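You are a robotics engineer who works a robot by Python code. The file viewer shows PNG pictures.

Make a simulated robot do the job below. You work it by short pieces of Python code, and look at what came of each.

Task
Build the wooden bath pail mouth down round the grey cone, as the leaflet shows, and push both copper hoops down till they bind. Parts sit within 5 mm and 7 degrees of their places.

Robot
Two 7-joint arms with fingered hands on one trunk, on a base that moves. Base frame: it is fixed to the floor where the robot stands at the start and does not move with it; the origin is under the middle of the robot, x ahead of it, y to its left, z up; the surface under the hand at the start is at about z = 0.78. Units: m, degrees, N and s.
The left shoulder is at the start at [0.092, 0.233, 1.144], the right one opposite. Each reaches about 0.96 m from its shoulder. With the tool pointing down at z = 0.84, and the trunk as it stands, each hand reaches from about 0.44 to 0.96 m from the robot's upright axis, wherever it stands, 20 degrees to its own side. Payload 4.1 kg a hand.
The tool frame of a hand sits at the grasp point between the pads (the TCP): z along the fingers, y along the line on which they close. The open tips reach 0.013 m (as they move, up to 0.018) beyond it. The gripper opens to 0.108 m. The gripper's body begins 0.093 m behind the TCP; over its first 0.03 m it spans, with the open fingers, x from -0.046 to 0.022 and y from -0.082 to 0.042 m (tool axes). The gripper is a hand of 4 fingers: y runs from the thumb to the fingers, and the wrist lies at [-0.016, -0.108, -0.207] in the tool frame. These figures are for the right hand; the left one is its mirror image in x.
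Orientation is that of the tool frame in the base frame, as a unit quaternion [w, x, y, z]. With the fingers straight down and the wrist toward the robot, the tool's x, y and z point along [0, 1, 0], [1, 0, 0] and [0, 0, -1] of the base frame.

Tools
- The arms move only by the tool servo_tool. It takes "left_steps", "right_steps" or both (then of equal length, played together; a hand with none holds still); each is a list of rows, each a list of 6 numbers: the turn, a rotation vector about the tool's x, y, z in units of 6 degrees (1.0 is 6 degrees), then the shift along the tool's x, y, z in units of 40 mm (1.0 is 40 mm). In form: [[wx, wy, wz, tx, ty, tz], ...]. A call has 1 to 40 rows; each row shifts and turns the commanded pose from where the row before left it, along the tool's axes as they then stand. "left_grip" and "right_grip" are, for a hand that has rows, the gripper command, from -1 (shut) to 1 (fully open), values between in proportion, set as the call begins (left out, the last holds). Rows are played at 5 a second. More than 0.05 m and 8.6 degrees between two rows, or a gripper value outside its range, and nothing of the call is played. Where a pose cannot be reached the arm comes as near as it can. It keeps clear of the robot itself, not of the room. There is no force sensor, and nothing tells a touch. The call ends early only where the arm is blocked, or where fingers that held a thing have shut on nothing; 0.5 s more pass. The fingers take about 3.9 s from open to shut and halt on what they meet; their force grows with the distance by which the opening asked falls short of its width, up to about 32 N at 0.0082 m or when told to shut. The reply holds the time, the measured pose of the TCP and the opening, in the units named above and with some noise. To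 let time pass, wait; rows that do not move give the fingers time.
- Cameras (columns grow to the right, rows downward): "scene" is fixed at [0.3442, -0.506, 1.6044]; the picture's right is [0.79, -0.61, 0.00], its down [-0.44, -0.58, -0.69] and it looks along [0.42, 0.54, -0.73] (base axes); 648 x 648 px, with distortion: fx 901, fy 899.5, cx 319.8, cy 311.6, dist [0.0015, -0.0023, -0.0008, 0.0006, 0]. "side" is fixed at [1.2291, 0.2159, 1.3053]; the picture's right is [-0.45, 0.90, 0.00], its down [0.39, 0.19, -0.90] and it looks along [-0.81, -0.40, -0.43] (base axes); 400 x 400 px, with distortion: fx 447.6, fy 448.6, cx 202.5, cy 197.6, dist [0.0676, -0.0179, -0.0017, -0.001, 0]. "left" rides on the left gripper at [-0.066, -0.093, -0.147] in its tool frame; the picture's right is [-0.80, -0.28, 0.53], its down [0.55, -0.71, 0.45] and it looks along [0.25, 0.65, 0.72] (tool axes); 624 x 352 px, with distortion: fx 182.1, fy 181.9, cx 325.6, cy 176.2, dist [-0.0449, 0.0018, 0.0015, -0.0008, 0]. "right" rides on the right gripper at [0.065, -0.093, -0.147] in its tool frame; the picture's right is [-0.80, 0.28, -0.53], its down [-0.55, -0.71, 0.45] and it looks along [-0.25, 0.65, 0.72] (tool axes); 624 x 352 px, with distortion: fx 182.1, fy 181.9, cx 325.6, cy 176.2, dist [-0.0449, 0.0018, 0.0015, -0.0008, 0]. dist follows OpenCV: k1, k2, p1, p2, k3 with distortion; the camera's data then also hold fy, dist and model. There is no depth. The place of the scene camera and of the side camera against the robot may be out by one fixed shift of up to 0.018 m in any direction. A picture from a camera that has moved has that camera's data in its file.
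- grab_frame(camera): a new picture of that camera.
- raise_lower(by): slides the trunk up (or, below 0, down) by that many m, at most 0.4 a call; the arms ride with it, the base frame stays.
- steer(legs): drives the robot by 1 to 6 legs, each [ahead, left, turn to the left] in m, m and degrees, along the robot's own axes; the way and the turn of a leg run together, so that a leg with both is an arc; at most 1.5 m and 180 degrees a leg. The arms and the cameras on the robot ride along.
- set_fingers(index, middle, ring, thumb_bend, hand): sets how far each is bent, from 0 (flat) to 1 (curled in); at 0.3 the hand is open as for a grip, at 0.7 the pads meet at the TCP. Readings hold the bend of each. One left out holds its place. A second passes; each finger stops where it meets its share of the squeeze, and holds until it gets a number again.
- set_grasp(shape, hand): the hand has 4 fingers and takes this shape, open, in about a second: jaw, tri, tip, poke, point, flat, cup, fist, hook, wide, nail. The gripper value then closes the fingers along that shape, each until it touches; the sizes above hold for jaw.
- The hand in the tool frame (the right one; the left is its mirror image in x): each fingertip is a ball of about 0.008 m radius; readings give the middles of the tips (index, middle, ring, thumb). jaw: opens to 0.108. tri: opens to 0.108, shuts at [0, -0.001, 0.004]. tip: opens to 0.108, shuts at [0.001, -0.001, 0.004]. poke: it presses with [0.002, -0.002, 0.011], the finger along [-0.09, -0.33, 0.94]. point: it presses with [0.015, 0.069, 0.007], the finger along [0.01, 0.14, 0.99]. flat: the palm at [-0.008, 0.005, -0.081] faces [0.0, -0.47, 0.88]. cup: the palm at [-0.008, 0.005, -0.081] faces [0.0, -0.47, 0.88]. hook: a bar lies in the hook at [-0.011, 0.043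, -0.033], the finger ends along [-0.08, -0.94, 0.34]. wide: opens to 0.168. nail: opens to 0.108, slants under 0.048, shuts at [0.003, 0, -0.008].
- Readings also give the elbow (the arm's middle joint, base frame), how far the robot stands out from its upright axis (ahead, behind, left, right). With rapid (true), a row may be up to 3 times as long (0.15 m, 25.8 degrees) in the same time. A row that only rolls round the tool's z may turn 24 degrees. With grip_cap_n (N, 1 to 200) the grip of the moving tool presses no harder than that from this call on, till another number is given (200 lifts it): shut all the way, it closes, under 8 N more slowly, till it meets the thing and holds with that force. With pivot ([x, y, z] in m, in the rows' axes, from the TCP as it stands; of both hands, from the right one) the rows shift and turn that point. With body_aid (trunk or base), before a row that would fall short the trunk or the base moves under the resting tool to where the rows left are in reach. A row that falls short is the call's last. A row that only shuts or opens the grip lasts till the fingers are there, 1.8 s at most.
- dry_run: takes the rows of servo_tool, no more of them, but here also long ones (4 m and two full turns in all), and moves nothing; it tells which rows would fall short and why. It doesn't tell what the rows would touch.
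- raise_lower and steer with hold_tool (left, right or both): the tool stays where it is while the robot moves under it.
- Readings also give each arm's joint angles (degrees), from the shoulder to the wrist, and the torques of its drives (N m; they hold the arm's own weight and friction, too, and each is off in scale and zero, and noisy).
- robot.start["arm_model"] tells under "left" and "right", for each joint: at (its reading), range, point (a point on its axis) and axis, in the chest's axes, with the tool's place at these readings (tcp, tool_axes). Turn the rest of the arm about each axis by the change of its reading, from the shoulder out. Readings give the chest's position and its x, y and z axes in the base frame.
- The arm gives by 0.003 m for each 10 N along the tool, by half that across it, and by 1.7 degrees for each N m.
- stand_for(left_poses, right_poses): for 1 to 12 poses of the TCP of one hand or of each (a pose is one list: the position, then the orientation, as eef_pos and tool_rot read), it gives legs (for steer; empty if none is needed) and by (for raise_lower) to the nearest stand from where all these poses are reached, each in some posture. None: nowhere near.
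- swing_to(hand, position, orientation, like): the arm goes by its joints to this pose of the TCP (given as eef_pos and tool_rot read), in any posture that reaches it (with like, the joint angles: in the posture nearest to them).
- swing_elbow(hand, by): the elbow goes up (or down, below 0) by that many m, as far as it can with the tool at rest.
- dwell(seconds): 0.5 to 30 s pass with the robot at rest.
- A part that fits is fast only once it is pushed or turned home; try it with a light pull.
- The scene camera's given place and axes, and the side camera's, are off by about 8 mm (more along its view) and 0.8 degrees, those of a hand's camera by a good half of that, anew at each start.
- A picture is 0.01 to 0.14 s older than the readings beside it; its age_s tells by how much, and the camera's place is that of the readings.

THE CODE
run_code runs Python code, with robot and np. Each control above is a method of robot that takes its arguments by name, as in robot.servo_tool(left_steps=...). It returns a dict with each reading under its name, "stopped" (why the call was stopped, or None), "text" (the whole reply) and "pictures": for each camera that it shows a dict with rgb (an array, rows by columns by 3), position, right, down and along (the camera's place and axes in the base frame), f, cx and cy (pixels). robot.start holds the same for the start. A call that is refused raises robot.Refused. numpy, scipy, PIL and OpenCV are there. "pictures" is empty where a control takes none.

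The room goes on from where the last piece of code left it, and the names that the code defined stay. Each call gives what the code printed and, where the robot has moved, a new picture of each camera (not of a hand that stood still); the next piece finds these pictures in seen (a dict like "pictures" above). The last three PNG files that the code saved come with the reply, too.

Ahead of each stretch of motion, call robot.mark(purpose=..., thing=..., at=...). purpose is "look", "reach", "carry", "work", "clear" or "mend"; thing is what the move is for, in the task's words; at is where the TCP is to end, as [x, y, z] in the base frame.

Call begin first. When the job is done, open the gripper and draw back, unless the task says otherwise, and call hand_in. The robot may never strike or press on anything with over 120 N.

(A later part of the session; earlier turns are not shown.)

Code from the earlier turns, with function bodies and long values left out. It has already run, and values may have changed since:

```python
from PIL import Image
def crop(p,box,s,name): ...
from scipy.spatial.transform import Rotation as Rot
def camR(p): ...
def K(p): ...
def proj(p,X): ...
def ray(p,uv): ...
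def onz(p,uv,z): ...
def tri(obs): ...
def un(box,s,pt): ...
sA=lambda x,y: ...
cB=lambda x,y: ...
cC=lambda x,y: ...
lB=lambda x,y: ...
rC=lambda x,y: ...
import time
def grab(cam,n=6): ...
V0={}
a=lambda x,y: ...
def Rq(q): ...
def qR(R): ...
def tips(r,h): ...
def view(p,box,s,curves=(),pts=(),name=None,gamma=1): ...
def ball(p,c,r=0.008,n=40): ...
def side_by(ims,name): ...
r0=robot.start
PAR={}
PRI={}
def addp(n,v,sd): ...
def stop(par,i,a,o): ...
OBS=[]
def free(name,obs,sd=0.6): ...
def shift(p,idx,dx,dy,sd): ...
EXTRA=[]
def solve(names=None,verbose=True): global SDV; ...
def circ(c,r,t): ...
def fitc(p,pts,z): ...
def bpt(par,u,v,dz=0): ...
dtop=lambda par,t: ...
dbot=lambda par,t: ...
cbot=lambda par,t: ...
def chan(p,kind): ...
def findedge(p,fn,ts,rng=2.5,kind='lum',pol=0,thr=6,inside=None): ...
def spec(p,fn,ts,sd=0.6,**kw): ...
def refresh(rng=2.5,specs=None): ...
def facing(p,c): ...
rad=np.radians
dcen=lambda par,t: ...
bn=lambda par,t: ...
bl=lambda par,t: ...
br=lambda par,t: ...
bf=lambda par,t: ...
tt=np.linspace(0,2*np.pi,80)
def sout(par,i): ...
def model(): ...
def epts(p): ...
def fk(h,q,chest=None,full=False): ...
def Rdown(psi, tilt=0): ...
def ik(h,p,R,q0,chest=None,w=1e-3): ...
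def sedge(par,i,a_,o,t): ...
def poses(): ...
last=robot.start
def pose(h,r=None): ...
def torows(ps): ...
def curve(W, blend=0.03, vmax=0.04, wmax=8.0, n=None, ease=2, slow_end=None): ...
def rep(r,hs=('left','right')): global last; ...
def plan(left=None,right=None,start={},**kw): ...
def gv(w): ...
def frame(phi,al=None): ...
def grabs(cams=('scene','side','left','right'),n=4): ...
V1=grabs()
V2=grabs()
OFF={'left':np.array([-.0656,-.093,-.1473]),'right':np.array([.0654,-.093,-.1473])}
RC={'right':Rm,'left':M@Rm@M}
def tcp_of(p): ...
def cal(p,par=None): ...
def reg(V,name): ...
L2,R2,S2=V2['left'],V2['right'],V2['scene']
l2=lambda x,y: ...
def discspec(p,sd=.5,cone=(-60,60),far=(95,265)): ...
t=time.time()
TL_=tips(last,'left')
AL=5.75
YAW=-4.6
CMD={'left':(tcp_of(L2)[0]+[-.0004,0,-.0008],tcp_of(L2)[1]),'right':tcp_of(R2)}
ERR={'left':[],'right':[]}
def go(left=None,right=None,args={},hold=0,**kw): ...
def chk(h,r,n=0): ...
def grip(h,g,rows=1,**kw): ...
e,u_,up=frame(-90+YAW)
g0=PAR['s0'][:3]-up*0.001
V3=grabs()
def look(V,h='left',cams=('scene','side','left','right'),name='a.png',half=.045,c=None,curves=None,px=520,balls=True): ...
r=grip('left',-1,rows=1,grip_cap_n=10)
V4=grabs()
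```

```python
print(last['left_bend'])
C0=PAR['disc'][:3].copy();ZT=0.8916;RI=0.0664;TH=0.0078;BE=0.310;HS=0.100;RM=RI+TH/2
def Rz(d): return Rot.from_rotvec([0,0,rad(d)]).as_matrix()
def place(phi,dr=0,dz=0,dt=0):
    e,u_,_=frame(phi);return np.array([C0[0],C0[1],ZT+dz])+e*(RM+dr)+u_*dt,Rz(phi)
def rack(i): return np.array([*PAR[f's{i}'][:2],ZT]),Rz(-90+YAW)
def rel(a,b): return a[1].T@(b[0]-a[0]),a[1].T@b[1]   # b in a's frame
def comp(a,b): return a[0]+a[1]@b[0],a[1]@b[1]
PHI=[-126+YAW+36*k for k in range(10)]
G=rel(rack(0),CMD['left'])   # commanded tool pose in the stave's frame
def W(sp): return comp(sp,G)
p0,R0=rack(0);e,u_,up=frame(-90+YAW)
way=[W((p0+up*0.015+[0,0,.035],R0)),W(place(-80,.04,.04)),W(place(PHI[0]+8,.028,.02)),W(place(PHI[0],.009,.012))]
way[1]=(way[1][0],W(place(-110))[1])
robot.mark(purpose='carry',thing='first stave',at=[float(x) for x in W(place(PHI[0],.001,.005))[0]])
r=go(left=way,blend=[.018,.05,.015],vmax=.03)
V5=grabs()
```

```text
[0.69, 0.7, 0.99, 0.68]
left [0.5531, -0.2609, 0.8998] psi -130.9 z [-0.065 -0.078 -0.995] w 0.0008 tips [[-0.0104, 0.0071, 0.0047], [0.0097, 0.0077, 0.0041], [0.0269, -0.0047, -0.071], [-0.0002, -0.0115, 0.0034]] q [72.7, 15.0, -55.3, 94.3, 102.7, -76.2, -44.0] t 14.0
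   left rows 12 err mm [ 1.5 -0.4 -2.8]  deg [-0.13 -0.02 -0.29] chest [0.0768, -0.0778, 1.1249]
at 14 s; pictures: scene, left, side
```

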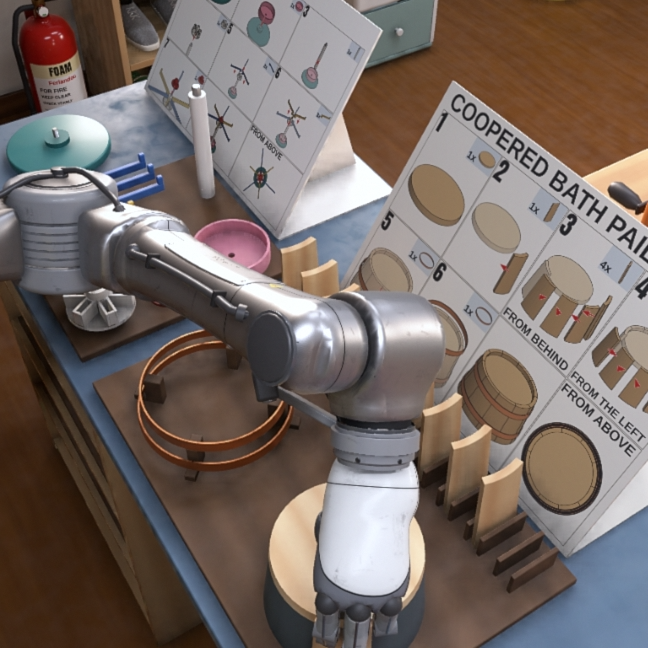

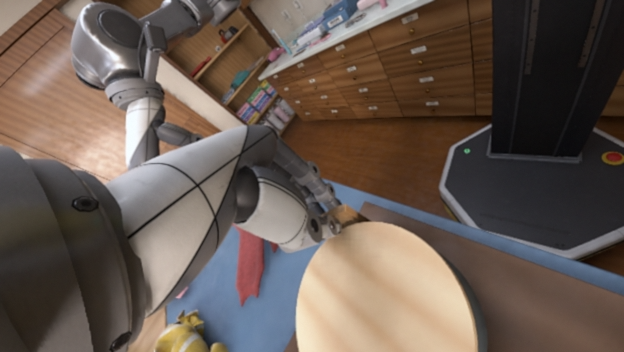

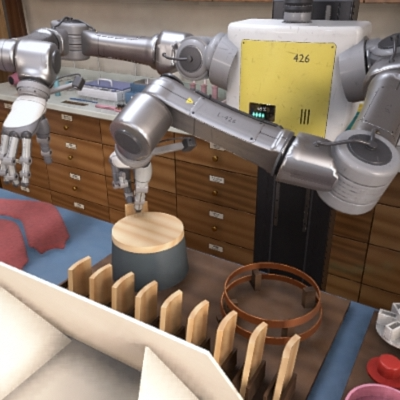

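```python
def sloc(a_,o,t):
    a_,o,t=np.broadcast_arrays(np.atleast_1d(a_)*1.,np.atleast_1d(o)*1.,np.atleast_1d(t)*1.)
    r=RI+TH*o+t*HS*np.tan(rad(AL));return np.stack([r*np.cos(a_*BE)-RM,r*np.sin(a_*BE),-t*HS],-1)
def spose(phi,v):
    p_,R_=place(phi);return p_+R_@v[:3],R_@Rot.from_rotvec(v[3:]).as_matrix()
def sw(sp,X): return sp[0]+X@sp[1].T
def wire(sp):
    a_=np.linspace(-1,1,9);o=[]
    for t in (0,1): o.append(sw(sp,np.vstack([sloc(a_,0,t),sloc(a_[::-1],1,t),sloc(-1,0,t)])))
    for a1 in (-1,1):
        for o1 in (0,1): o.append(sw(sp,sloc(a1,o1,np.linspace(0,1,6))))
    return o
def in_stave(sp,X,m=0.):
    Y=(X-sp[0])@sp[1];t=-Y[...,2];x=Y[...,0]+RM;r=np.hypot(x,Y[...,1]);an=np.abs(np.arctan2(Y[...,1],x));r0_=RI+t*np.tan(rad(AL))
    return (t>-m)&(t<HS+m)&(r>r0_-m)&(r<r0_+TH+m)&(an*r<BE*r+m)
def in_cone(X,m=0.):
    d=PAR['disc'];return (X[...,2]<d[2]+m)&(np.hypot(X[...,0]-d[0],X[...,1]-d[1])<d[3]+(d[2]-X[...,2])*0.09+m)
def capsules(r):
    out=[]
    for h,sg in (('left',-1),('right',1)):
        p_,R_=pose(h,r);T_=np.array(r[h+'_fingertips']);w=lambda v:p_+R_@(np.array(v)*[sg,1,1])
        for i,x in enumerate([.012,-.014,-.036]):
            t=T_[i]*[sg,1,1];kn=np.array([x,.025,-.075]);mid=(t+kn)/2+[0,.022,.012]
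            out+=[(w(t),w(mid),.009),(w(mid),w(kn),.012)]
        t=T_[3]*[sg,1,1];out+=[(w(t),w(t+[0,-.006,-.03]),.010),(w(t+[0,-.006,-.03]),w([.003,-.03,-.08]),.015)]
        out+=[(w([-.013,.01,-.1]),w([-.013,-.07,-.16]),.04),(w([-.016,-.08,-.17]),w([-.016,-.108,-.207]),.05)]
        _,_,J,_=fk(h,r[h+'_joint angles'],r['chest position'],True)
        out+=[(J[3],J[4],.065),(J[4],J[5],.05),(J[5],J[6],.05),(J[1],J[3],.065),(w([.065,-.1,-.157]),w([.02,-.1,-.17]),.017,h)]
    return out
def visible(p,X,staves=(),own=None,m=.0012):
    q=cal(p);d=q['position']-X;Ln=np.linalg.norm(d,axis=1);d=d/Ln[:,None];ok=np.ones(len(X),bool)
    s=np.arange(.0012,.2,.001);Y=X[:,None]+d[:,None]*s[None,:,None];far=s>.006
    if own!='cone': ok&=~in_cone(Y[:,far],m).any(1)
    else: ok&=~in_cone(Y,-.0008).any(1)
    for sp in staves: ok&=~(in_stave(sp,Y[:,far],m).any(1)|in_stave(sp,Y,-.0003).any(1))
    if own is not None and own!='cone': ok&=~in_stave(own,Y,-.0002).any(1)
    s=np.linspace(0,1,200);Y=X[:,None]+d[:,None]*(s[None,:,None]*np.minimum(Ln-.04,.6)[:,None,None])
    for c in capsules(p['r']):
        if len(c)==4 and c[3]==p['cam']: continue
        a_,b_,r_=c[:3];ab=b_-a_;t=np.clip((Y-a_)@ab/(ab@ab),0,1);ok&=~(np.linalg.norm(Y-a_-t[...,None]*ab,axis=2)<r_).any(1)
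    return ok
DONE={};INRACK=set(range(1,10))
def others(excl=None): return [spose(PHI[k],PAR[f'p{k}']) for k in DONE if k!=excl]+[rack(i) for i in INRACK]
def stave_specs(V,k,phi=None,nm=None):
    nm=nm or f'p{k}';phi=PHI[k] if phi is None else phi;out=[];sp=spose(phi,PAR[nm]);oth=others(k)
    E=[(lambda t,a1=a1,o1=o1:sloc(a1,o1,t),np.r_[.03,.06,.09,np.linspace(.14,.95,10)]) for a1 in(-1,1) for o1 in (0,1)]
    E+=[(lambda t,o1=o1,t1=t1:sloc(t,o1,t1),np.linspace(-.88,.88,9)) for o1 in (0,1) for t1 in (0,1)]
    E+=[(lambda t,a1=a1:sloc(a1,t,0),np.array([.3,.5,.7])) for a1 in (-1,1)]
    for p in V.values():
        X=np.vstack([sw(sp,f(ts)) for f,ts in E]);ok=visible(p,X,oth,sp);i=0
        for f,ts in E:
            m=ok[i:i+len(ts)];i+=len(ts)
            if m.any(): out.append((p,lambda par,t,f=f:sw(spose(phi,par[nm]),f(t)),ts[m],.6 if p['cam']=='right' else .4,dict(kind='r',thr=7)))
    return out
def ref_specs(V,extra=()):
    out=[];oth=others()+list(extra)
    for p in V.values():
        if 'id' not in p: continue
        f0=facing(p,PAR['disc'])
        for fn,ts,sd,kw in [(dtop,f0+rad(np.linspace(90,270,24)),.4,dict(kind='r',pol=1,inside=dcen)),(dtop,f0+rad(np.linspace(-80,80,20)),.6,dict(kind='b',pol=1,inside=dcen)),(dbot,f0+rad(np.linspace(-55,55,12)),.6,dict(kind='r',pol=1,inside=dcen)),(cbot,f0+rad(np.linspace(-55,55,10)),.8,dict(kind='rb',pol=-1,inside=dcen,thr=3)),(bn,np.linspace(.05,.95,14),.9,dict(kind='rb')),(br,np.linspace(.05,.9,12),.9,dict(kind='rb'))]:
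            if fn in (dbot,cbot) and np.linalg.norm(p['position'][:2]-C0[:2])<.13: continue
            if fn is bn and (p['position']-bn(PAR,.5)[0])@frame(YAW)[0]<0: continue
            if fn is br and (p['position']-br(PAR,.5)[0])@frame(YAW)[1]<0: continue
            X=fn(PAR,ts);m=visible(p,X,oth,'cone',m=.002)&((X-p['position'])@p['along']>.3*np.linalg.norm(X-p['position'],axis=1))
            if m.any(): out.append((p,fn,ts[m],sd,kw))
    return out
def fit(names,specs,rngs=(2.5,1.5,1.)):
    global OBS,EXTRA
    sv=OBS,EXTRA;OBS,EXTRA=[],[]
    try:
        for rng in rngs: refresh(rng,specs() if callable(specs) else specs);solve(names,False)
    finally: OBS,EXTRA=sv
NV=[10]
def fmt(v): return 'r,t,z mm %s  rot(e,u,z) deg %s'%(np.round(v[:3]*1000,1),np.round(np.degrees(v[3:]),1))
def regfit(V):
    if 'id' in V.get('left',V.get('right')): return
    NV[0]+=1;reg(V,f'v{NV[0]}');ids=[p['id'] for p in V.values() if 'id' in p];fit(ids,lambda:ref_specs(V))
def true_tcp(p):
    d=PAR[p['id']];R=camR(p);q=dict(p);q['position']=p['position']+R.T@d[:3];q['right'],q['down'],q['along']=Rot.from_rotvec(d[3:]).as_matrix()@R;return tcp_of(q)
def measure(V,k,init=None,show=True,rngs=(2.5,1.5,1.),name='a.png'):
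    if init is not None: addp(f'p{k}',np.r_[init,np.zeros(6-len(init))],[.002]*3+[.03]*3)
    DONE[k]=1;regfit(V)
    fit([f'p{k}'],lambda:stave_specs(V,k),rngs)
    v=PAR[f'p{k}'];print(k,fmt(v),'| sd',fmt(SDV[f'p{k}']),{c:len(epts(p)) for c,p in V.items()})
    print('   foot r,t',np.round(((sw(spose(PHI[k],v),sloc(0,.5,1))-sw(place(PHI[k]),sloc(0,.5,1)))@Rz(PHI[k]))[0]*1000,1),' tcp-cmd',np.round((true_tcp(V['left'])[0]-CMD['left'][0])*1000,1))
    if show:
        sp=spose(PHI[k],v);c=sw(sp,sloc(0,.5,.4))[0];ims=[];px=560
        for cm,p in V.items():
            q=cal(p);uv=proj(q,c)[0];hw=int(.07*q['f']/((c-q['position'])@q['along']));box=(int(uv[0])-hw,int(uv[1])-hw,int(uv[0])+hw,int(uv[1])+hw)
            ims.append(view(q,box,px/(2*hw),wire(sp)+[dtop(PAR,tt)],epts(p)))
        o=Image.new('RGB',(2*px,2*px));[o.paste(im,(px*(i%2),px*(i//2))) for i,im in enumerate(ims)];o.save(name)
    return v
t=time.time();v=measure(V5,0,[.009,0,.011]);print(time.time()-t)
```

```text
0 r,t,z mm [ 6.7 -0.2 13.2]  rot(e,u,z) deg [ 0.5 -1.6 -1.4] | sd r,t,z mm [0.4 0.1 0.4]  rot(e,u,z) deg [0.2 0.4 0.6] {'scene': 0, 'side': 24, 'left': 12, 'right': 33}
   foot r,t [ 9.6  0.3 13.5]  tcp-cmd [-0.1  0.7 -1.2]
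3.3013010025024414
at 14 s; pictures: a.png
```

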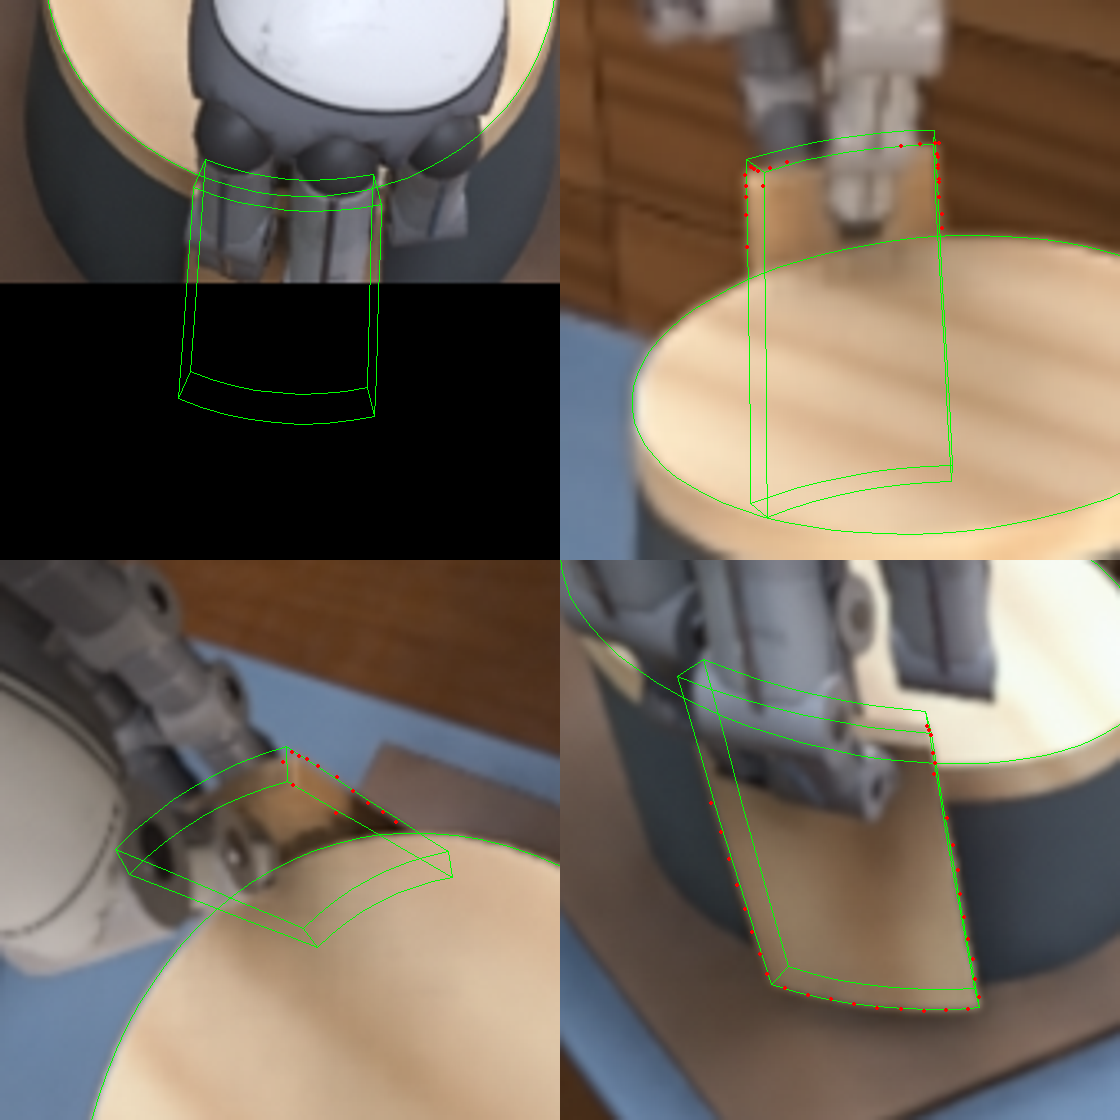

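```python
INRACK=set(range(0,10));DONE={}
regfit(V3);regfit(V4);INRACK=set(range(1,10))
for V in (V3,V4): print(np.round((true_tcp(V['left'])[0]-g0)*1000,1),np.degrees(Rot.from_matrix(true_tcp(V['left'])[1]@Rdown(-90+YAW,-AL).T).as_rotvec()))
HIN=rel(true_tcp(V4['left']),rack(0));print(HIN)
def tov(phi,sp): a_,A=rel(place(phi),sp);return np.r_[a_,Rot.from_matrix(A).as_rotvec()]
sp=comp(true_tcp(V5['left']),HIN);print(fmt(tov(PHI[0],sp)))
side_by([view(cal(V4['left']),(305,185,385,265),9,wire(rack(0)),gamma=.7),view(cal(V5['left']),(305,185,385,265),9,wire(sp),gamma=.7)],'b.png')
def nrm(face,a_):
    an=np.atleast_1d(a_)*BE;z=0*an;al=rad(AL)
    return {'out':np.stack([np.cos(an)*np.cos(al),np.sin(an)*np.cos(al),z+np.sin(al)],1),'in':-np.stack([np.cos(an)*np.cos(al),np.sin(an)*np.cos(al),z+np.sin(al)],1),'top':np.stack([z,z,z+1],1),'bot':np.stack([z,z,z-1],1),'side':np.sign(an)[:,None]*np.stack([-np.sin(an),np.cos(an),z],1)}[face]
def stave_specs(V,k,phi=None,nm=None):
    nm=nm or f'p{k}';phi=PHI[k] if phi is None else phi;out=[];sp=spose(phi,PAR[nm]);oth=others(k);F=['in','out']
    E=[(lambda t,a1=a1,o1=o1:sloc(a1,o1,t),np.r_[.03,.06,.09,np.linspace(.14,.95,10)],lambda t,a1=a1,o1=o1:(nrm('side',a1+0*t),nrm(F[o1],a1+0*t))) for a1 in(-1,1) for o1 in (0,1)]
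    E+=[(lambda t,o1=o1,t1=t1:sloc(t,o1,t1),np.linspace(-.88,.88,9),lambda t,o1=o1,t1=t1:(nrm(['top','bot'][t1],t),nrm(F[o1],t))) for o1 in (0,1) for t1 in (0,1)]
    E+=[(lambda t,a1=a1:sloc(a1,t,0),np.array([.3,.5,.7]),lambda t,a1=a1:(nrm('top',t),nrm('side',a1+0*t))) for a1 in (-1,1)]
    for p in V.values():
        q=cal(p);X=np.vstack([sw(sp,f(ts)) for f,ts,_ in E]);ok=visible(p,X,oth,sp);i=0
        for f,ts,nf in E:
            m=ok[i:i+len(ts)].copy();d=q['position']-X[i:i+len(ts)];dist=np.linalg.norm(d,axis=1);d=d/dist[:,None]@sp[1];i+=len(ts)
            n1,n2=nf(ts);c1=(n1*d).sum(1);c2=(n2*d).sum(1);sil=c1*c2<0
            crease=(c1>0)&(c2>.1)&(c1*TH*q['f']/dist>4)
            fn=lambda par,t,f=f:sw(spose(phi,par[nm]),f(t));sd=.6 if p['cam']=='right' else .4
            if (m&sil).any(): out.append((p,fn,ts[m&sil],sd,dict(kind='r',thr=7)))
            if (m&crease).any(): out.append((p,fn,ts[m&crease],sd*1.3,dict(kind='lum',thr=10)))
    return out
def measure(V,k,held=None,init=None,show=True,rngs=(2.,1.3,1.),name='a.png',sd=None):
    DONE.pop(k,None);regfit(V)
    if held is not None: addp(f'p{k}',tov(PHI[k],comp(true_tcp(V['left']),held)),[.0006,.0006,.0004,.012,.02,.012]);print('  by hand',fmt(PAR[f'p{k}']))
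    if init is not None: addp(f'p{k}',np.r_[init,np.zeros(6-len(init))],sd or [.0015,.0015,.0002,.003,.015,.03])
    DONE[k]=1
    fit([f'p{k}'],lambda:stave_specs(V,k),rngs)
    v=PAR[f'p{k}'];print(k,fmt(v),'| sd',np.round(SDV[f'p{k}']*[1e3,1e3,1e3,57,57,57],1),{c:len(epts(p)) for c,p in V.items()})
    print('   foot r,t',np.round(((sw(spose(PHI[k],v),sloc(0,.5,1))-sw(place(PHI[k]),sloc(0,.5,1)))@Rz(PHI[k]))[0]*1000,1),' tcp-cmd',np.round((true_tcp(V['left'])[0]-CMD['left'][0])*1000,1))
    if show:
        sp=spose(PHI[k],v);c=sw(sp,sloc(0,.5,.4))[0];ims=[];px=480
        for cm,p in V.items():
            q=cal(p);uv=np.clip(proj(q,c)[0],0,650);hw=int(.07*q['f']/abs((c-q['position'])@q['along']));box=(int(uv[0])-hw,int(uv[1])-hw,int(uv[0])+hw,int(uv[1])+hw)
            ims.append(view(q,box,px/(2*hw),wire(sp),epts(p)))
        o=Image.new('RGB',(2*px,2*px));[o.paste(im,(px*(i%2),px*(i//2))) for i,im in enumerate(ims)];o.save(name)
    return v
v=measure(V5,0,HIN)
```

```text
[-0.4 -1.4  0.6] [-0.057  -0.0527 -0.0937]
[-0.  -1.3  1.1] [-0.0156 -0.1222 -0.013 ]
(array([-0.0001, -0.0014, -0.0001]), array([[ 0.0002,  1.    ,  0.0021],
       [ 0.995 , -0.0004,  0.1003],
       [ 0.1003,  0.0021, -0.995 ]]))
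r,t,z mm [ 7.3 -0.6  9.8]  rot(e,u,z) deg [ 0.  -0.1 -0.2]
  by hand r,t,z mm [ 7.3 -0.6  9.8]  rot(e,u,z) deg [ 0.  -0.1 -0.2]
0 r,t,z mm [ 6.9 -0.1  9.6]  rot(e,u,z) deg [-0.1 -0.2 -0.6] | sd [0.3 0.1 0.3 0.2 0.3 0.5] {'scene': 0, 'side': 14, 'left': 13, 'right': 33}
   foot r,t [ 7.2 -0.4  9.6]  tcp-cmd [-0.1  0.7 -1.2]
at 14 s; pictures: b.png, a.png
```

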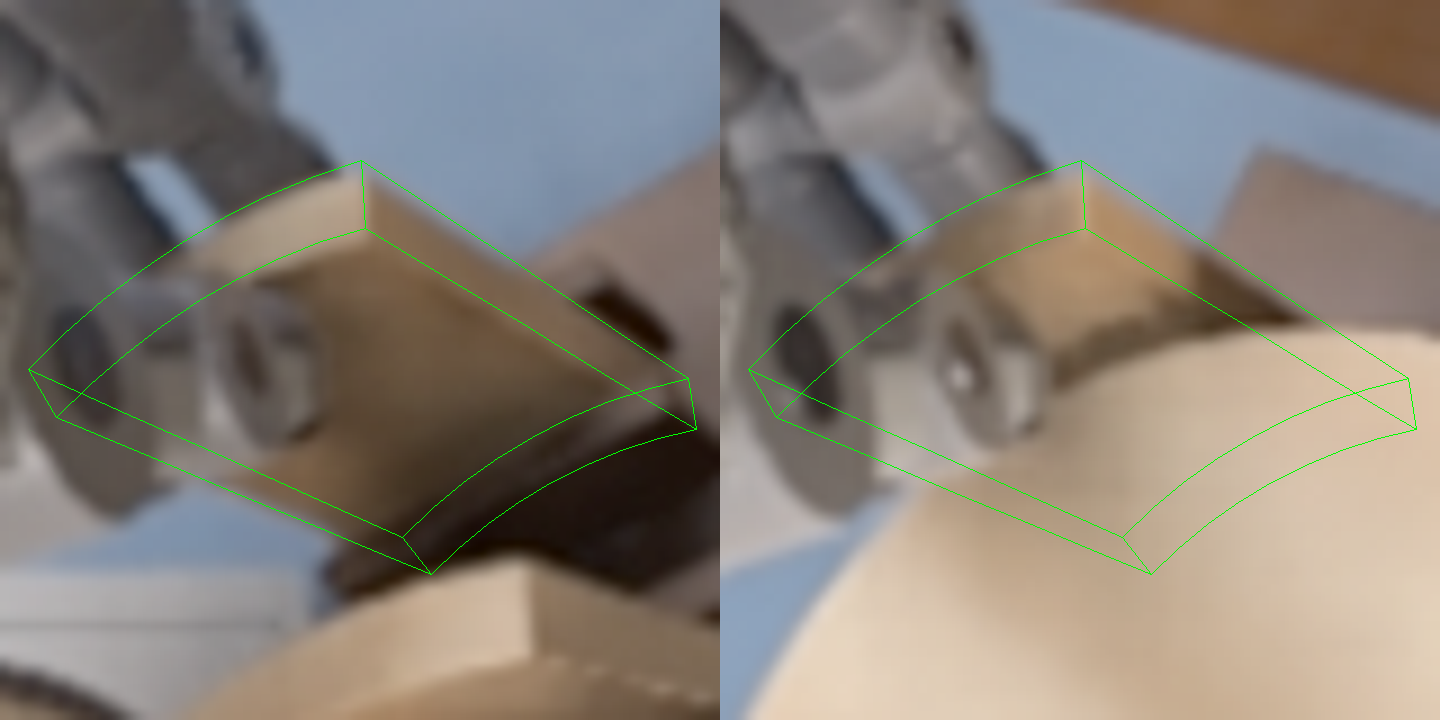

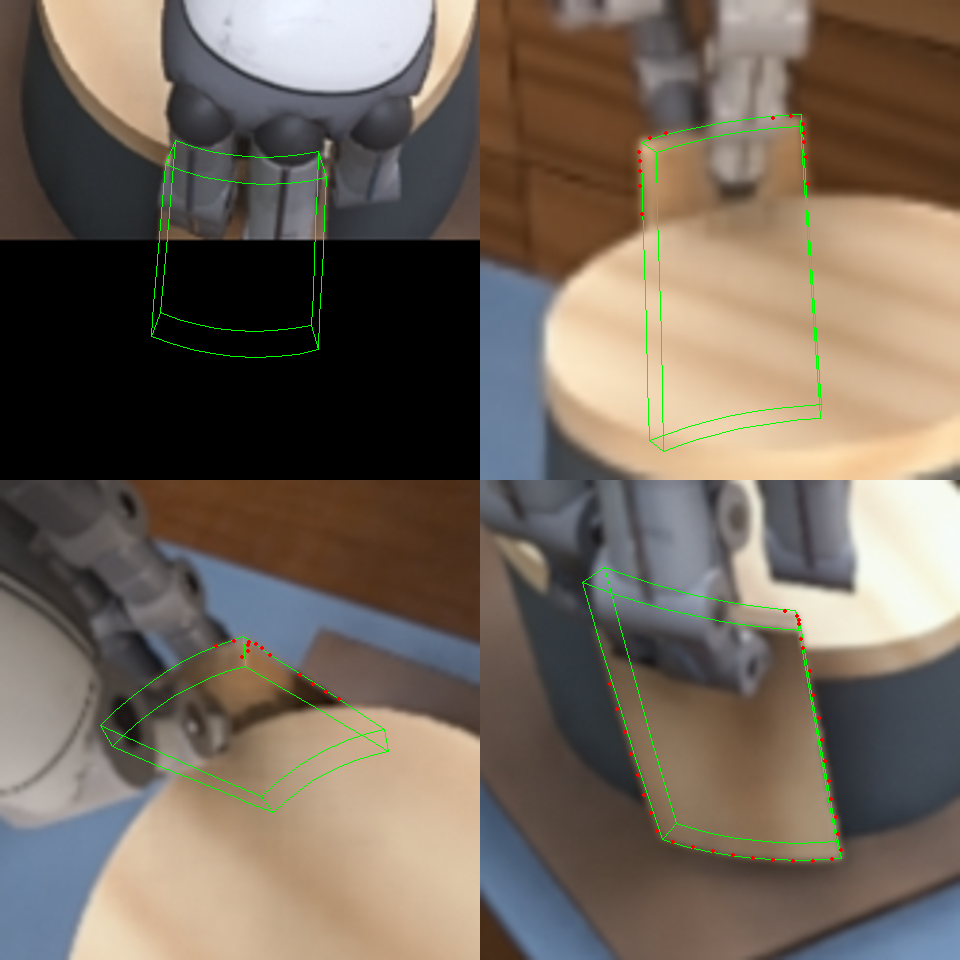

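```python
addp('thumb',[0,0,0.003,0.007],[.002,.002,.003,.001])
def tipc(V,i,par): p_,R_=true_tcp(V['left']);return p_+R_@(np.array(V['left']['r']['left_fingertips'][i])+par['thumb'][:3])
def tsil(V,cm):
    def fn(par,t):
        q=cal(V[cm]);c=tipc(V,3,par);d=c-q['position'];d/=np.linalg.norm(d);z=true_tcp(V['left'])[1][:,2];z=z-d*(z@d);z/=np.linalg.norm(z);u=np.cross(d,z)
        return c+par['thumb'][3]*(np.outer(np.cos(t),z)+np.outer(np.sin(t),u))
    return fn
ts=rad(np.linspace(-85,85,15))
sp_=[(V2['side'],tsil(V2,'side'),ts,.5,dict(kind='r',pol=-1,inside=lambda par,t:tipc(V2,3,par))),(V2['right'],tsil(V2,'right'),ts,.5,dict(kind='r',pol=-1,inside=lambda par,t:tipc(V2,3,par))),(V2['scene'],tsil(V2,'scene'),ts,.5,dict(kind='r',pol=-1,inside=lambda par,t:tipc(V2,3,par))),(V5['side'],tsil(V5,'side'),ts[3:-3],.5,dict(kind='r',pol=-1,inside=lambda par,t:tipc(V5,3,par)))]
fit(['thumb'],sp_);print(PAR['thumb'],SDV['thumb'])
ims=[]
for V,cm in [(V2,'side'),(V2,'right'),(V2,'scene'),(V5,'side')]:
    q=cal(V[cm]);c=tipc(V,3,PAR);uv=proj(q,c)[0];hw=int(.022*q['f']/((c-q['position'])@q['along']))
    ims.append(view(q,(int(uv[0])-hw,int(uv[1])-hw,int(uv[0])+hw,int(uv[1])+hw),200/hw,[ball(q,c,PAR['thumb'][3])],epts(V[cm])))
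side_by(ims,'a.png')
print('thumb bottom over disc',tipc(V5,3,PAR)[2]-PAR['thumb'][3]-PAR['disc'][2])
```

```text
[ 0.0001 -0.0018  0.0034  0.0078] [0.0002 0.0002 0.0004 0.0002]
thumb bottom over disc 0.002837302499181904
at 14 s; pictures: a.png
```

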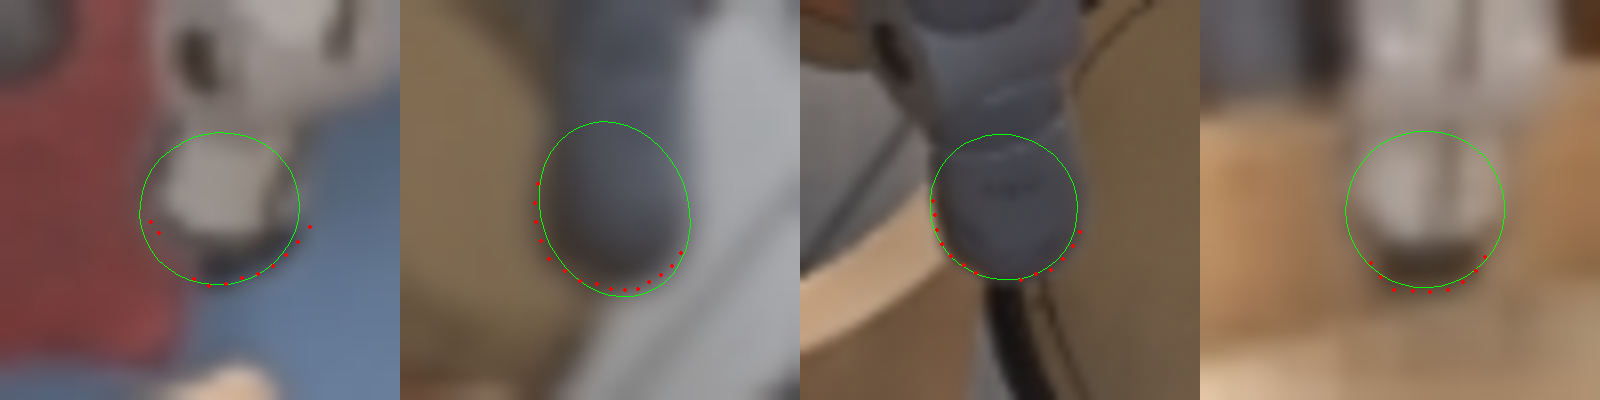

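```python
def correct(k,v,tgt,rot=(1,1,1)):
    cur=spose(PHI[k],v);t=np.r_[tgt,v[3:]*(1-np.array(rot))];return comp(spose(PHI[k],t),rel(cur,CMD['left']))
tg=correct(0,v,[.0010,0,.0080],rot=(0,0,.5))
r=go(left=[tg],vmax=.004)
V6=grabs();HIN=(HIN[0]+[0,-.0006,0],HIN[1])
v=measure(V6,0,HIN);print('thumb over disc',tipc(V6,3,PAR)[2]-PAR['thumb'][3]-PAR['disc'][2])
```

```text
left [0.5561, -0.2571, 0.8988] psi -130.4 z [-0.066 -0.08  -0.995] w 0.0003 tips [[-0.0104, 0.0071, 0.0047], [0.0097, 0.0077, 0.0041], [0.0269, -0.0047, -0.071], [-0.0002, -0.0115, 0.0034]] q [72.5, 15.5, -55.2, 94.1, 102.7, -76.3, -44.1] t 15.3
   left rows 4 err mm [ 0.5 -1.  -2.2]  deg [-0.22  0.04 -0.1 ] chest [0.0767, -0.0778, 1.1249]
  by hand r,t,z mm [ 1.3 -0.2  8.3]  rot(e,u,z) deg [-0.1 -0.2  0.2]
0 r,t,z mm [ 1.2 -0.1  8.1]  rot(e,u,z) deg [ 0.2 -0.1  0.6] | sd [0.3 0.1 0.3 0.2 0.3 0.5] {'scene': 0, 'side': 12, 'left': 10, 'right': 33}
   foot r,t [1.3 0.5 8.1]  tcp-cmd [-0.2  0.2 -1. ]
thumb over disc 0.001431444263918169
at 15 s; pictures: scene, left, side, a.png
```

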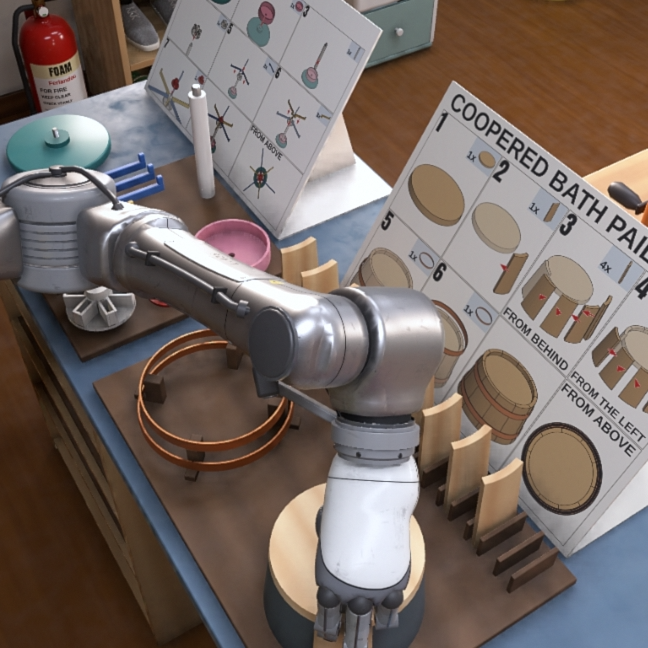

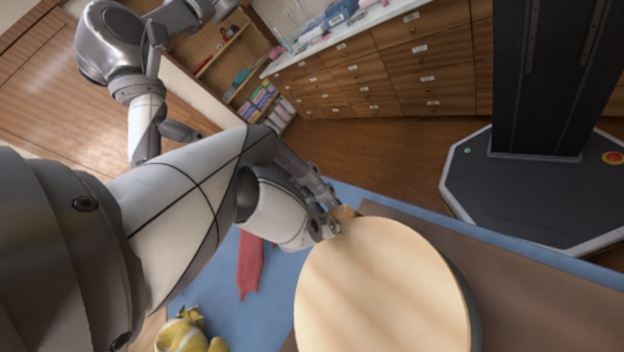

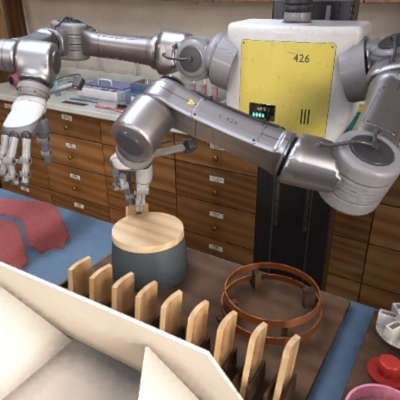

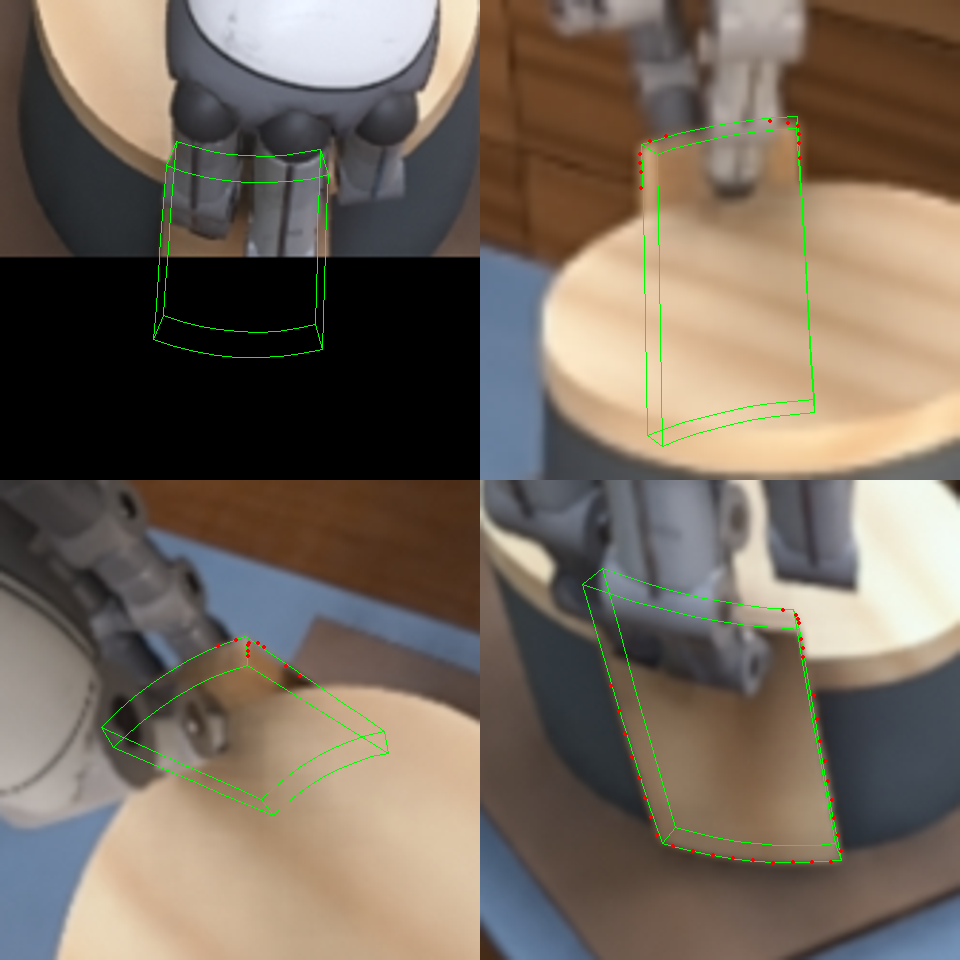

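```python
robot.mark(purpose='clear',thing='first stave',at=[float(x) for x in CMD['left'][0]])
r=grip('left',gv(0.018))
V7=grabs();v=measure(V7,0,init=[.001,0,0])
```

```text
left [0.556, -0.2571, 0.8989] psi -130.4 z [-0.066 -0.08  -0.995] w 0.0184 tips [[-0.0098, 0.0173, 0.0052], [0.0097, 0.0166, 0.0038], [0.0277, -0.0072, -0.0607], [0.0014, -0.0178, 0.0028]] q [72.5, 15.5, -55.2, 94.1, 102.7, -76.3, -44.1] t 16.7
   left rows 0 err mm [ 0.4 -1.  -2.1]  deg [-0.22  0.04 -0.1 ] chest [0.0767, -0.0778, 1.1249]
0 r,t,z mm [ 0.3 -3.5 -0. ]  rot(e,u,z) deg [-0.  -0.1  0. ] | sd [0.2 0.1 0.2 0.1 0.3 0.6] {'scene': 8, 'side': 10, 'left': 8, 'right': 27}
   foot r,t [ 0.4 -3.5  0. ]  tcp-cmd [-0.3  0.1 -1. ]
at 17 s; pictures: scene, left, side, a.png
```

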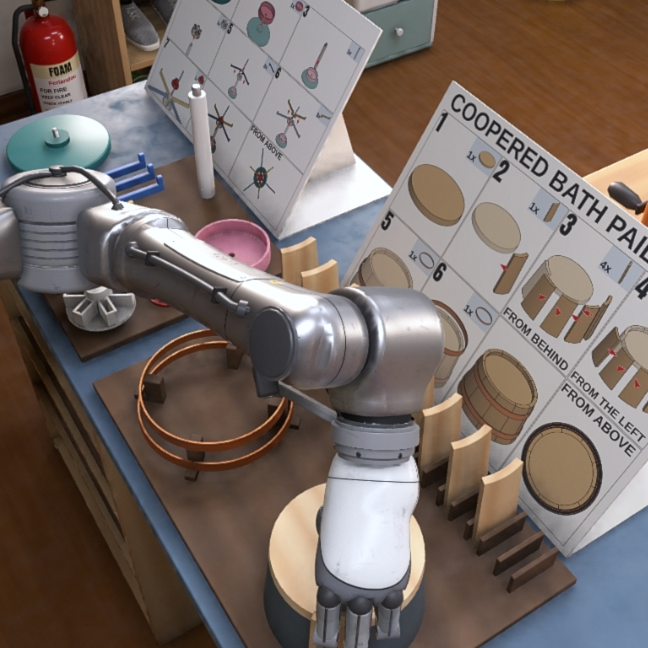

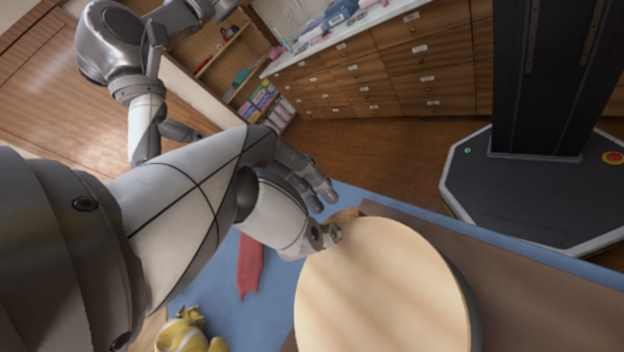

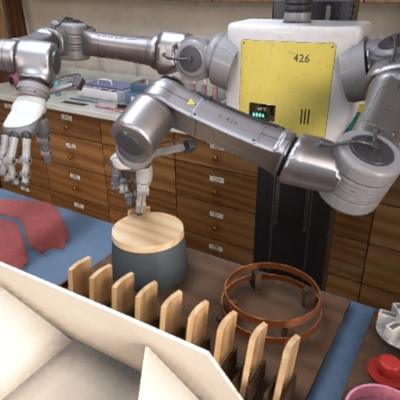

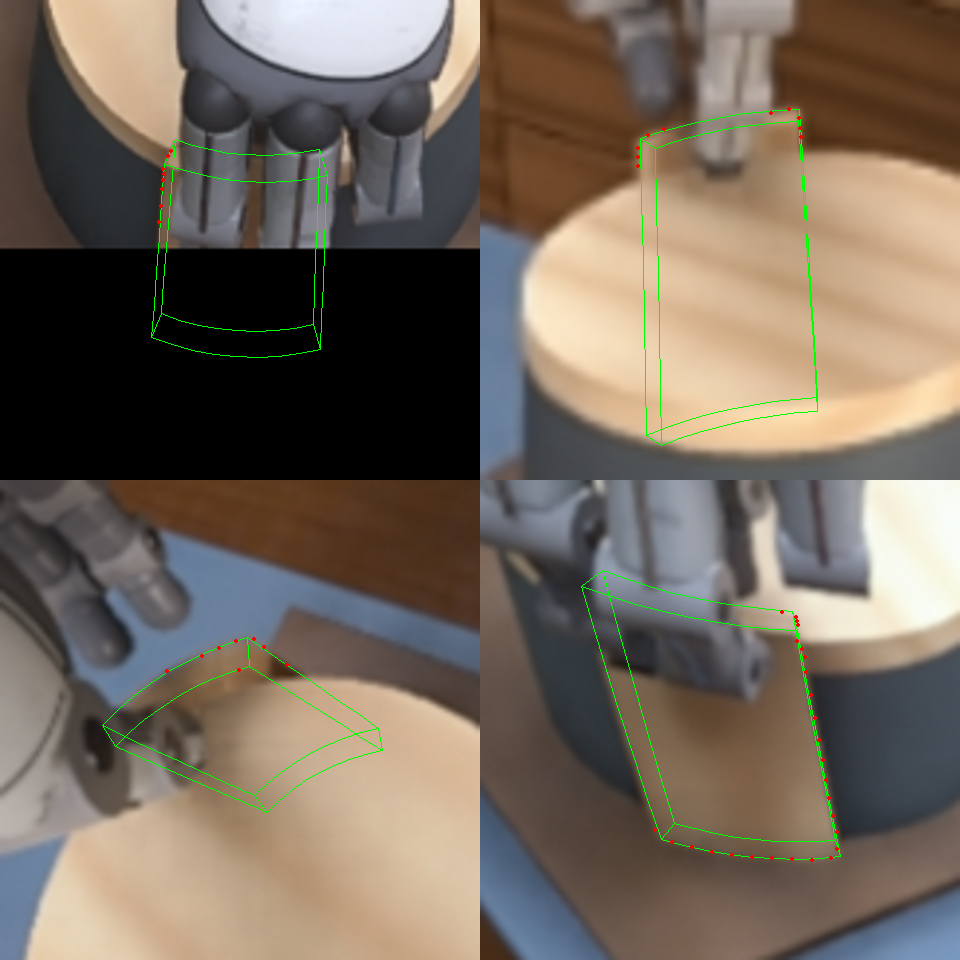

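```python
TILT=1.5; GH=0.0034
def gpose(i,ins=True,h=0.):
    e,u_,up=frame(-90+YAW);p0,_=rack(i)
    if ins: return p0+e*0.0012+np.array([0,0,GH+h]),Rdown(-90+YAW,-TILT)
    return p0-e*0.0012+np.array([0,0,GH+h]),Rdown(90+YAW,TILT2)
DATA=[]
def note_err(V): 
    regfit(V);tp=true_tcp(V['left']);d=tp[0]-CMD['left'][0];dr=Rot.from_matrix(tp[1]@CMD['left'][1].T).as_rotvec();DATA.append((CMD['left'],d,dr));print('true-cmd',np.round(d*1000,1),np.round(np.degrees(dr),2));return d,dr
g=gpose(1);off=np.array([0,-.0013,.001]);pre=gpose(1,h=.016)
robot.mark(purpose='reach',thing='second stave',at=[float(x) for x in g[0]])
c=CMD['left']
r=go(left=[(c[0]+[0,0,.03],c[1]),(pre[0]-off+[0,0,.02],pre[1]),(pre[0]-off,pre[1])],blend=.02,args=dict(left_grip=gv(0.022)))
V=grabs();VP1=V;d,dr=note_err(V)
v=measure(V,0,init=[.0005,-.0035,0])
def disc_check(V):
    addp('dd',[0,0],.003);fn=lambda par,t:dtop(par,t)+[*par['dd'],0];sp_=[]
    for cm in ('scene','side'):
        ts=np.linspace(0,2*np.pi,60,endpoint=False);m=visible(V[cm],dtop(PAR,ts),others(),'cone',m=.002);sp_.append((V[cm],fn,ts[m],.4,dict(kind='b',pol=1,inside=dcen,thr=15)))
    fit(['dd'],sp_);print('disc shift mm',PAR['dd']*1000)
disc_check(V)
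view(cal(V['scene']),(250,470,450,648),4,wire(spose(PHI[0],v))+[dtop(PAR,tt)],name='b.png')
```

```text
left [0.7616, -0.2299, 0.9088] psi -94.9 z [-0.001 -0.03  -1.   ] w 0.021 tips [[-0.0103, 0.0179, 0.0048], [0.01, 0.0195, 0.0044], [0.026, -0.0083, -0.0609], [0.0014, -0.0185, 0.0028]] q [79.5, 13.7, -53.7, 64.2, 93.2, -69.9, -36.0] t 19.0
   left rows 9 err mm [ 0.7  0.1 -1.2]  deg [-0.22 -0.06 -0.33] chest [0.0771, -0.0776, 1.1247]
true-cmd [ 0.1 -0.2 -1.1] [-0.21  0.02 -0.38]
0 r,t,z mm [ 0.8 -3.3  0.2]  rot(e,u,z) deg [-0.1  0.2 -0.4] | sd [0.1 0.1 0.1 0.1 0.2 0.4] {'scene': 33, 'side': 15, 'left': 16, 'right': 33}
   foot r,t [ 0.5 -3.5  0.2]  tcp-cmd [ 0.1 -0.2 -1.1]
disc shift mm [0.0122 0.0247]
at 19 s; pictures: scene, left, side, a.png, b.png
```

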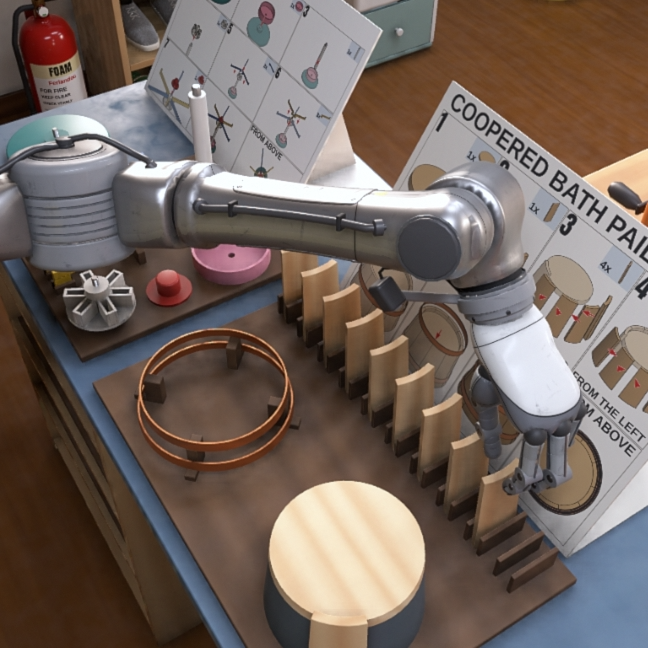

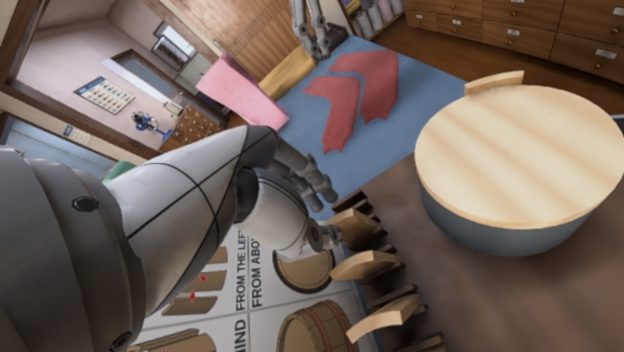

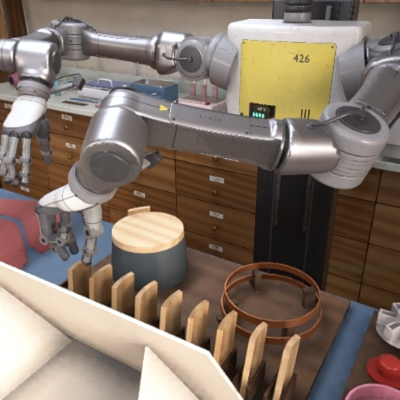

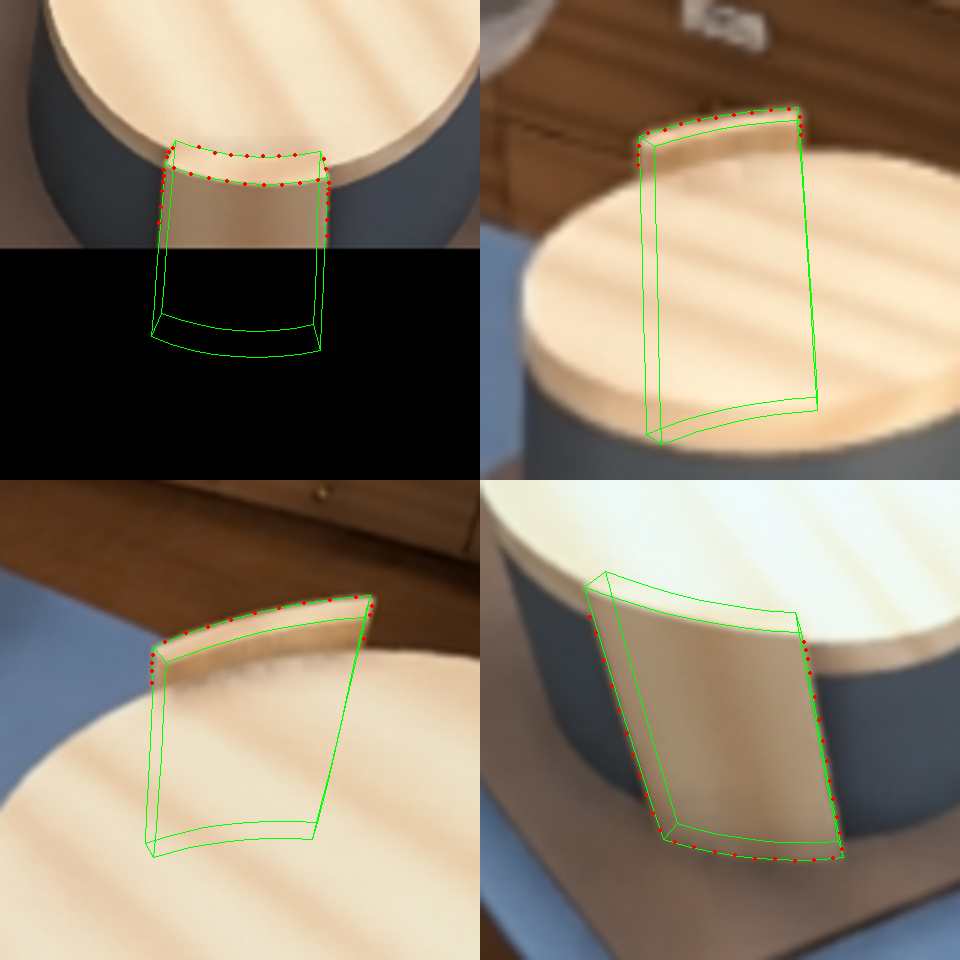

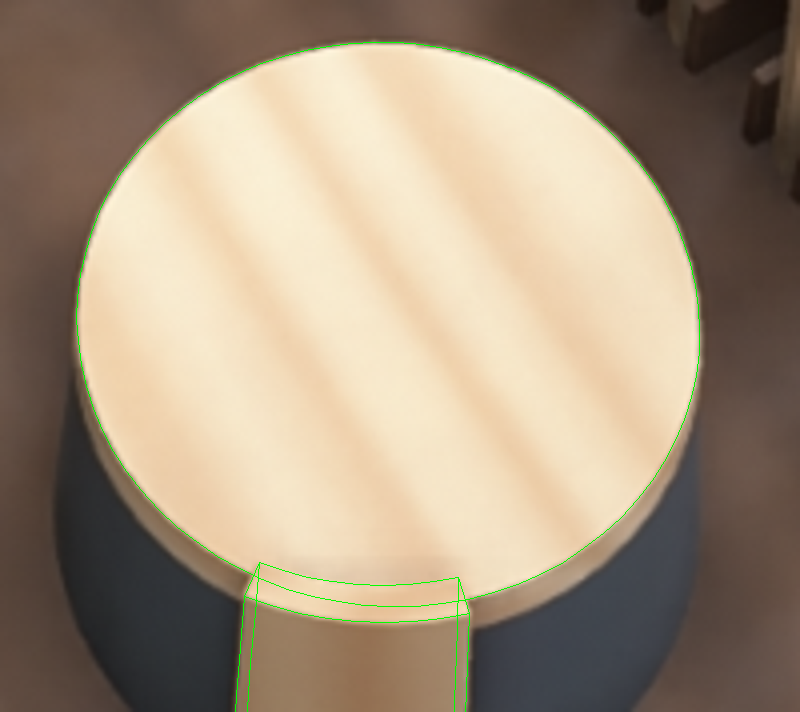

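```python
GH=0.003
def gpose(i,ins=True,h=0.):
    e,u_,up=frame(-90+YAW);p0,_=rack(i)
    if ins: return p0+e*0.0018+np.array([0,0,GH+h]),Rdown(-90+YAW,-TILT)
    return p0-e*0.0015+np.array([0,0,GH2+h]),Rdown(90+YAW,TILT2)
def sync(V,h='left'): regfit(V);CMD[h]=true_tcp(V[h])
def pick(i,V,ins=True):
    sync(V);g=gpose(i,ins)
    go(left=[g],vmax=.012);grip('left',-1,grip_cap_n=10)
    V=grabs();note_err(V);INRACK.discard(i)
    # pose of the held stave, still in its slot
    ph=-90+YAW;addp('h',tov(ph,rack(i)),[.001,.001,.0002,.005,.02,.02])
    fit(['h'],lambda:stave_specs(V,-1,ph,'h'),(2,1.3,1));sp=spose(ph,PAR['h'])
    print('moved in rack',fmt(PAR['h']-PRI['h'][0]));H=rel(true_tcp(V['left']),sp);print('in hand',H[0]*1000)
    look(V,curves=wire(sp),half=.05,px=440,balls=False);sync(V)
    return V,H
V,HIN=pick(1,V)
```

```text
left [0.7612, -0.2327, 0.8932] psi -94.4 z [-0.003 -0.03  -1.   ] w 0.021 tips [[-0.0103, 0.0179, 0.0048], [0.01, 0.0195, 0.0044], [0.026, -0.0083, -0.0609], [0.0014, -0.0185, 0.0028]] q [79.0, 13.5, -55.4, 63.9, 93.2, -68.1, -36.1] t 20.1
   left rows 4 err mm [ 0.3 -0.8 -1.4]  deg [-0.22  0.07  0.24] chest [0.0781, -0.0768, 1.1256]
left [0.7612, -0.2328, 0.8937] psi -94.4 z [-0.003 -0.03  -1.   ] w 0.0007 tips [[-0.0108, 0.0074, 0.0052], [0.0085, 0.0079, 0.004], [0.0278, -0.0082, -0.0654], [-0.0003, -0.0121, 0.0035]] q [79.0, 13.5, -55.3, 63.8, 93.3, -68.1, -36.1] t 21.8
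   left rows 0 err mm [ 0.3 -0.9 -0.9]  deg [-0.22  0.07  0.24] chest [0.078, -0.0768, 1.1256]
true-cmd [ 0.5  0.1 -0.3] [-0.14  0.08  0.23]
moved in rack r,t,z mm [-0.1 -0.4 -0.1]  rot(e,u,z) deg [ 0.  -0.4 -1.7]
in hand [-0.8992 -1.8287  2.7841]
at 22 s; pictures: scene, left, side, a.png
```

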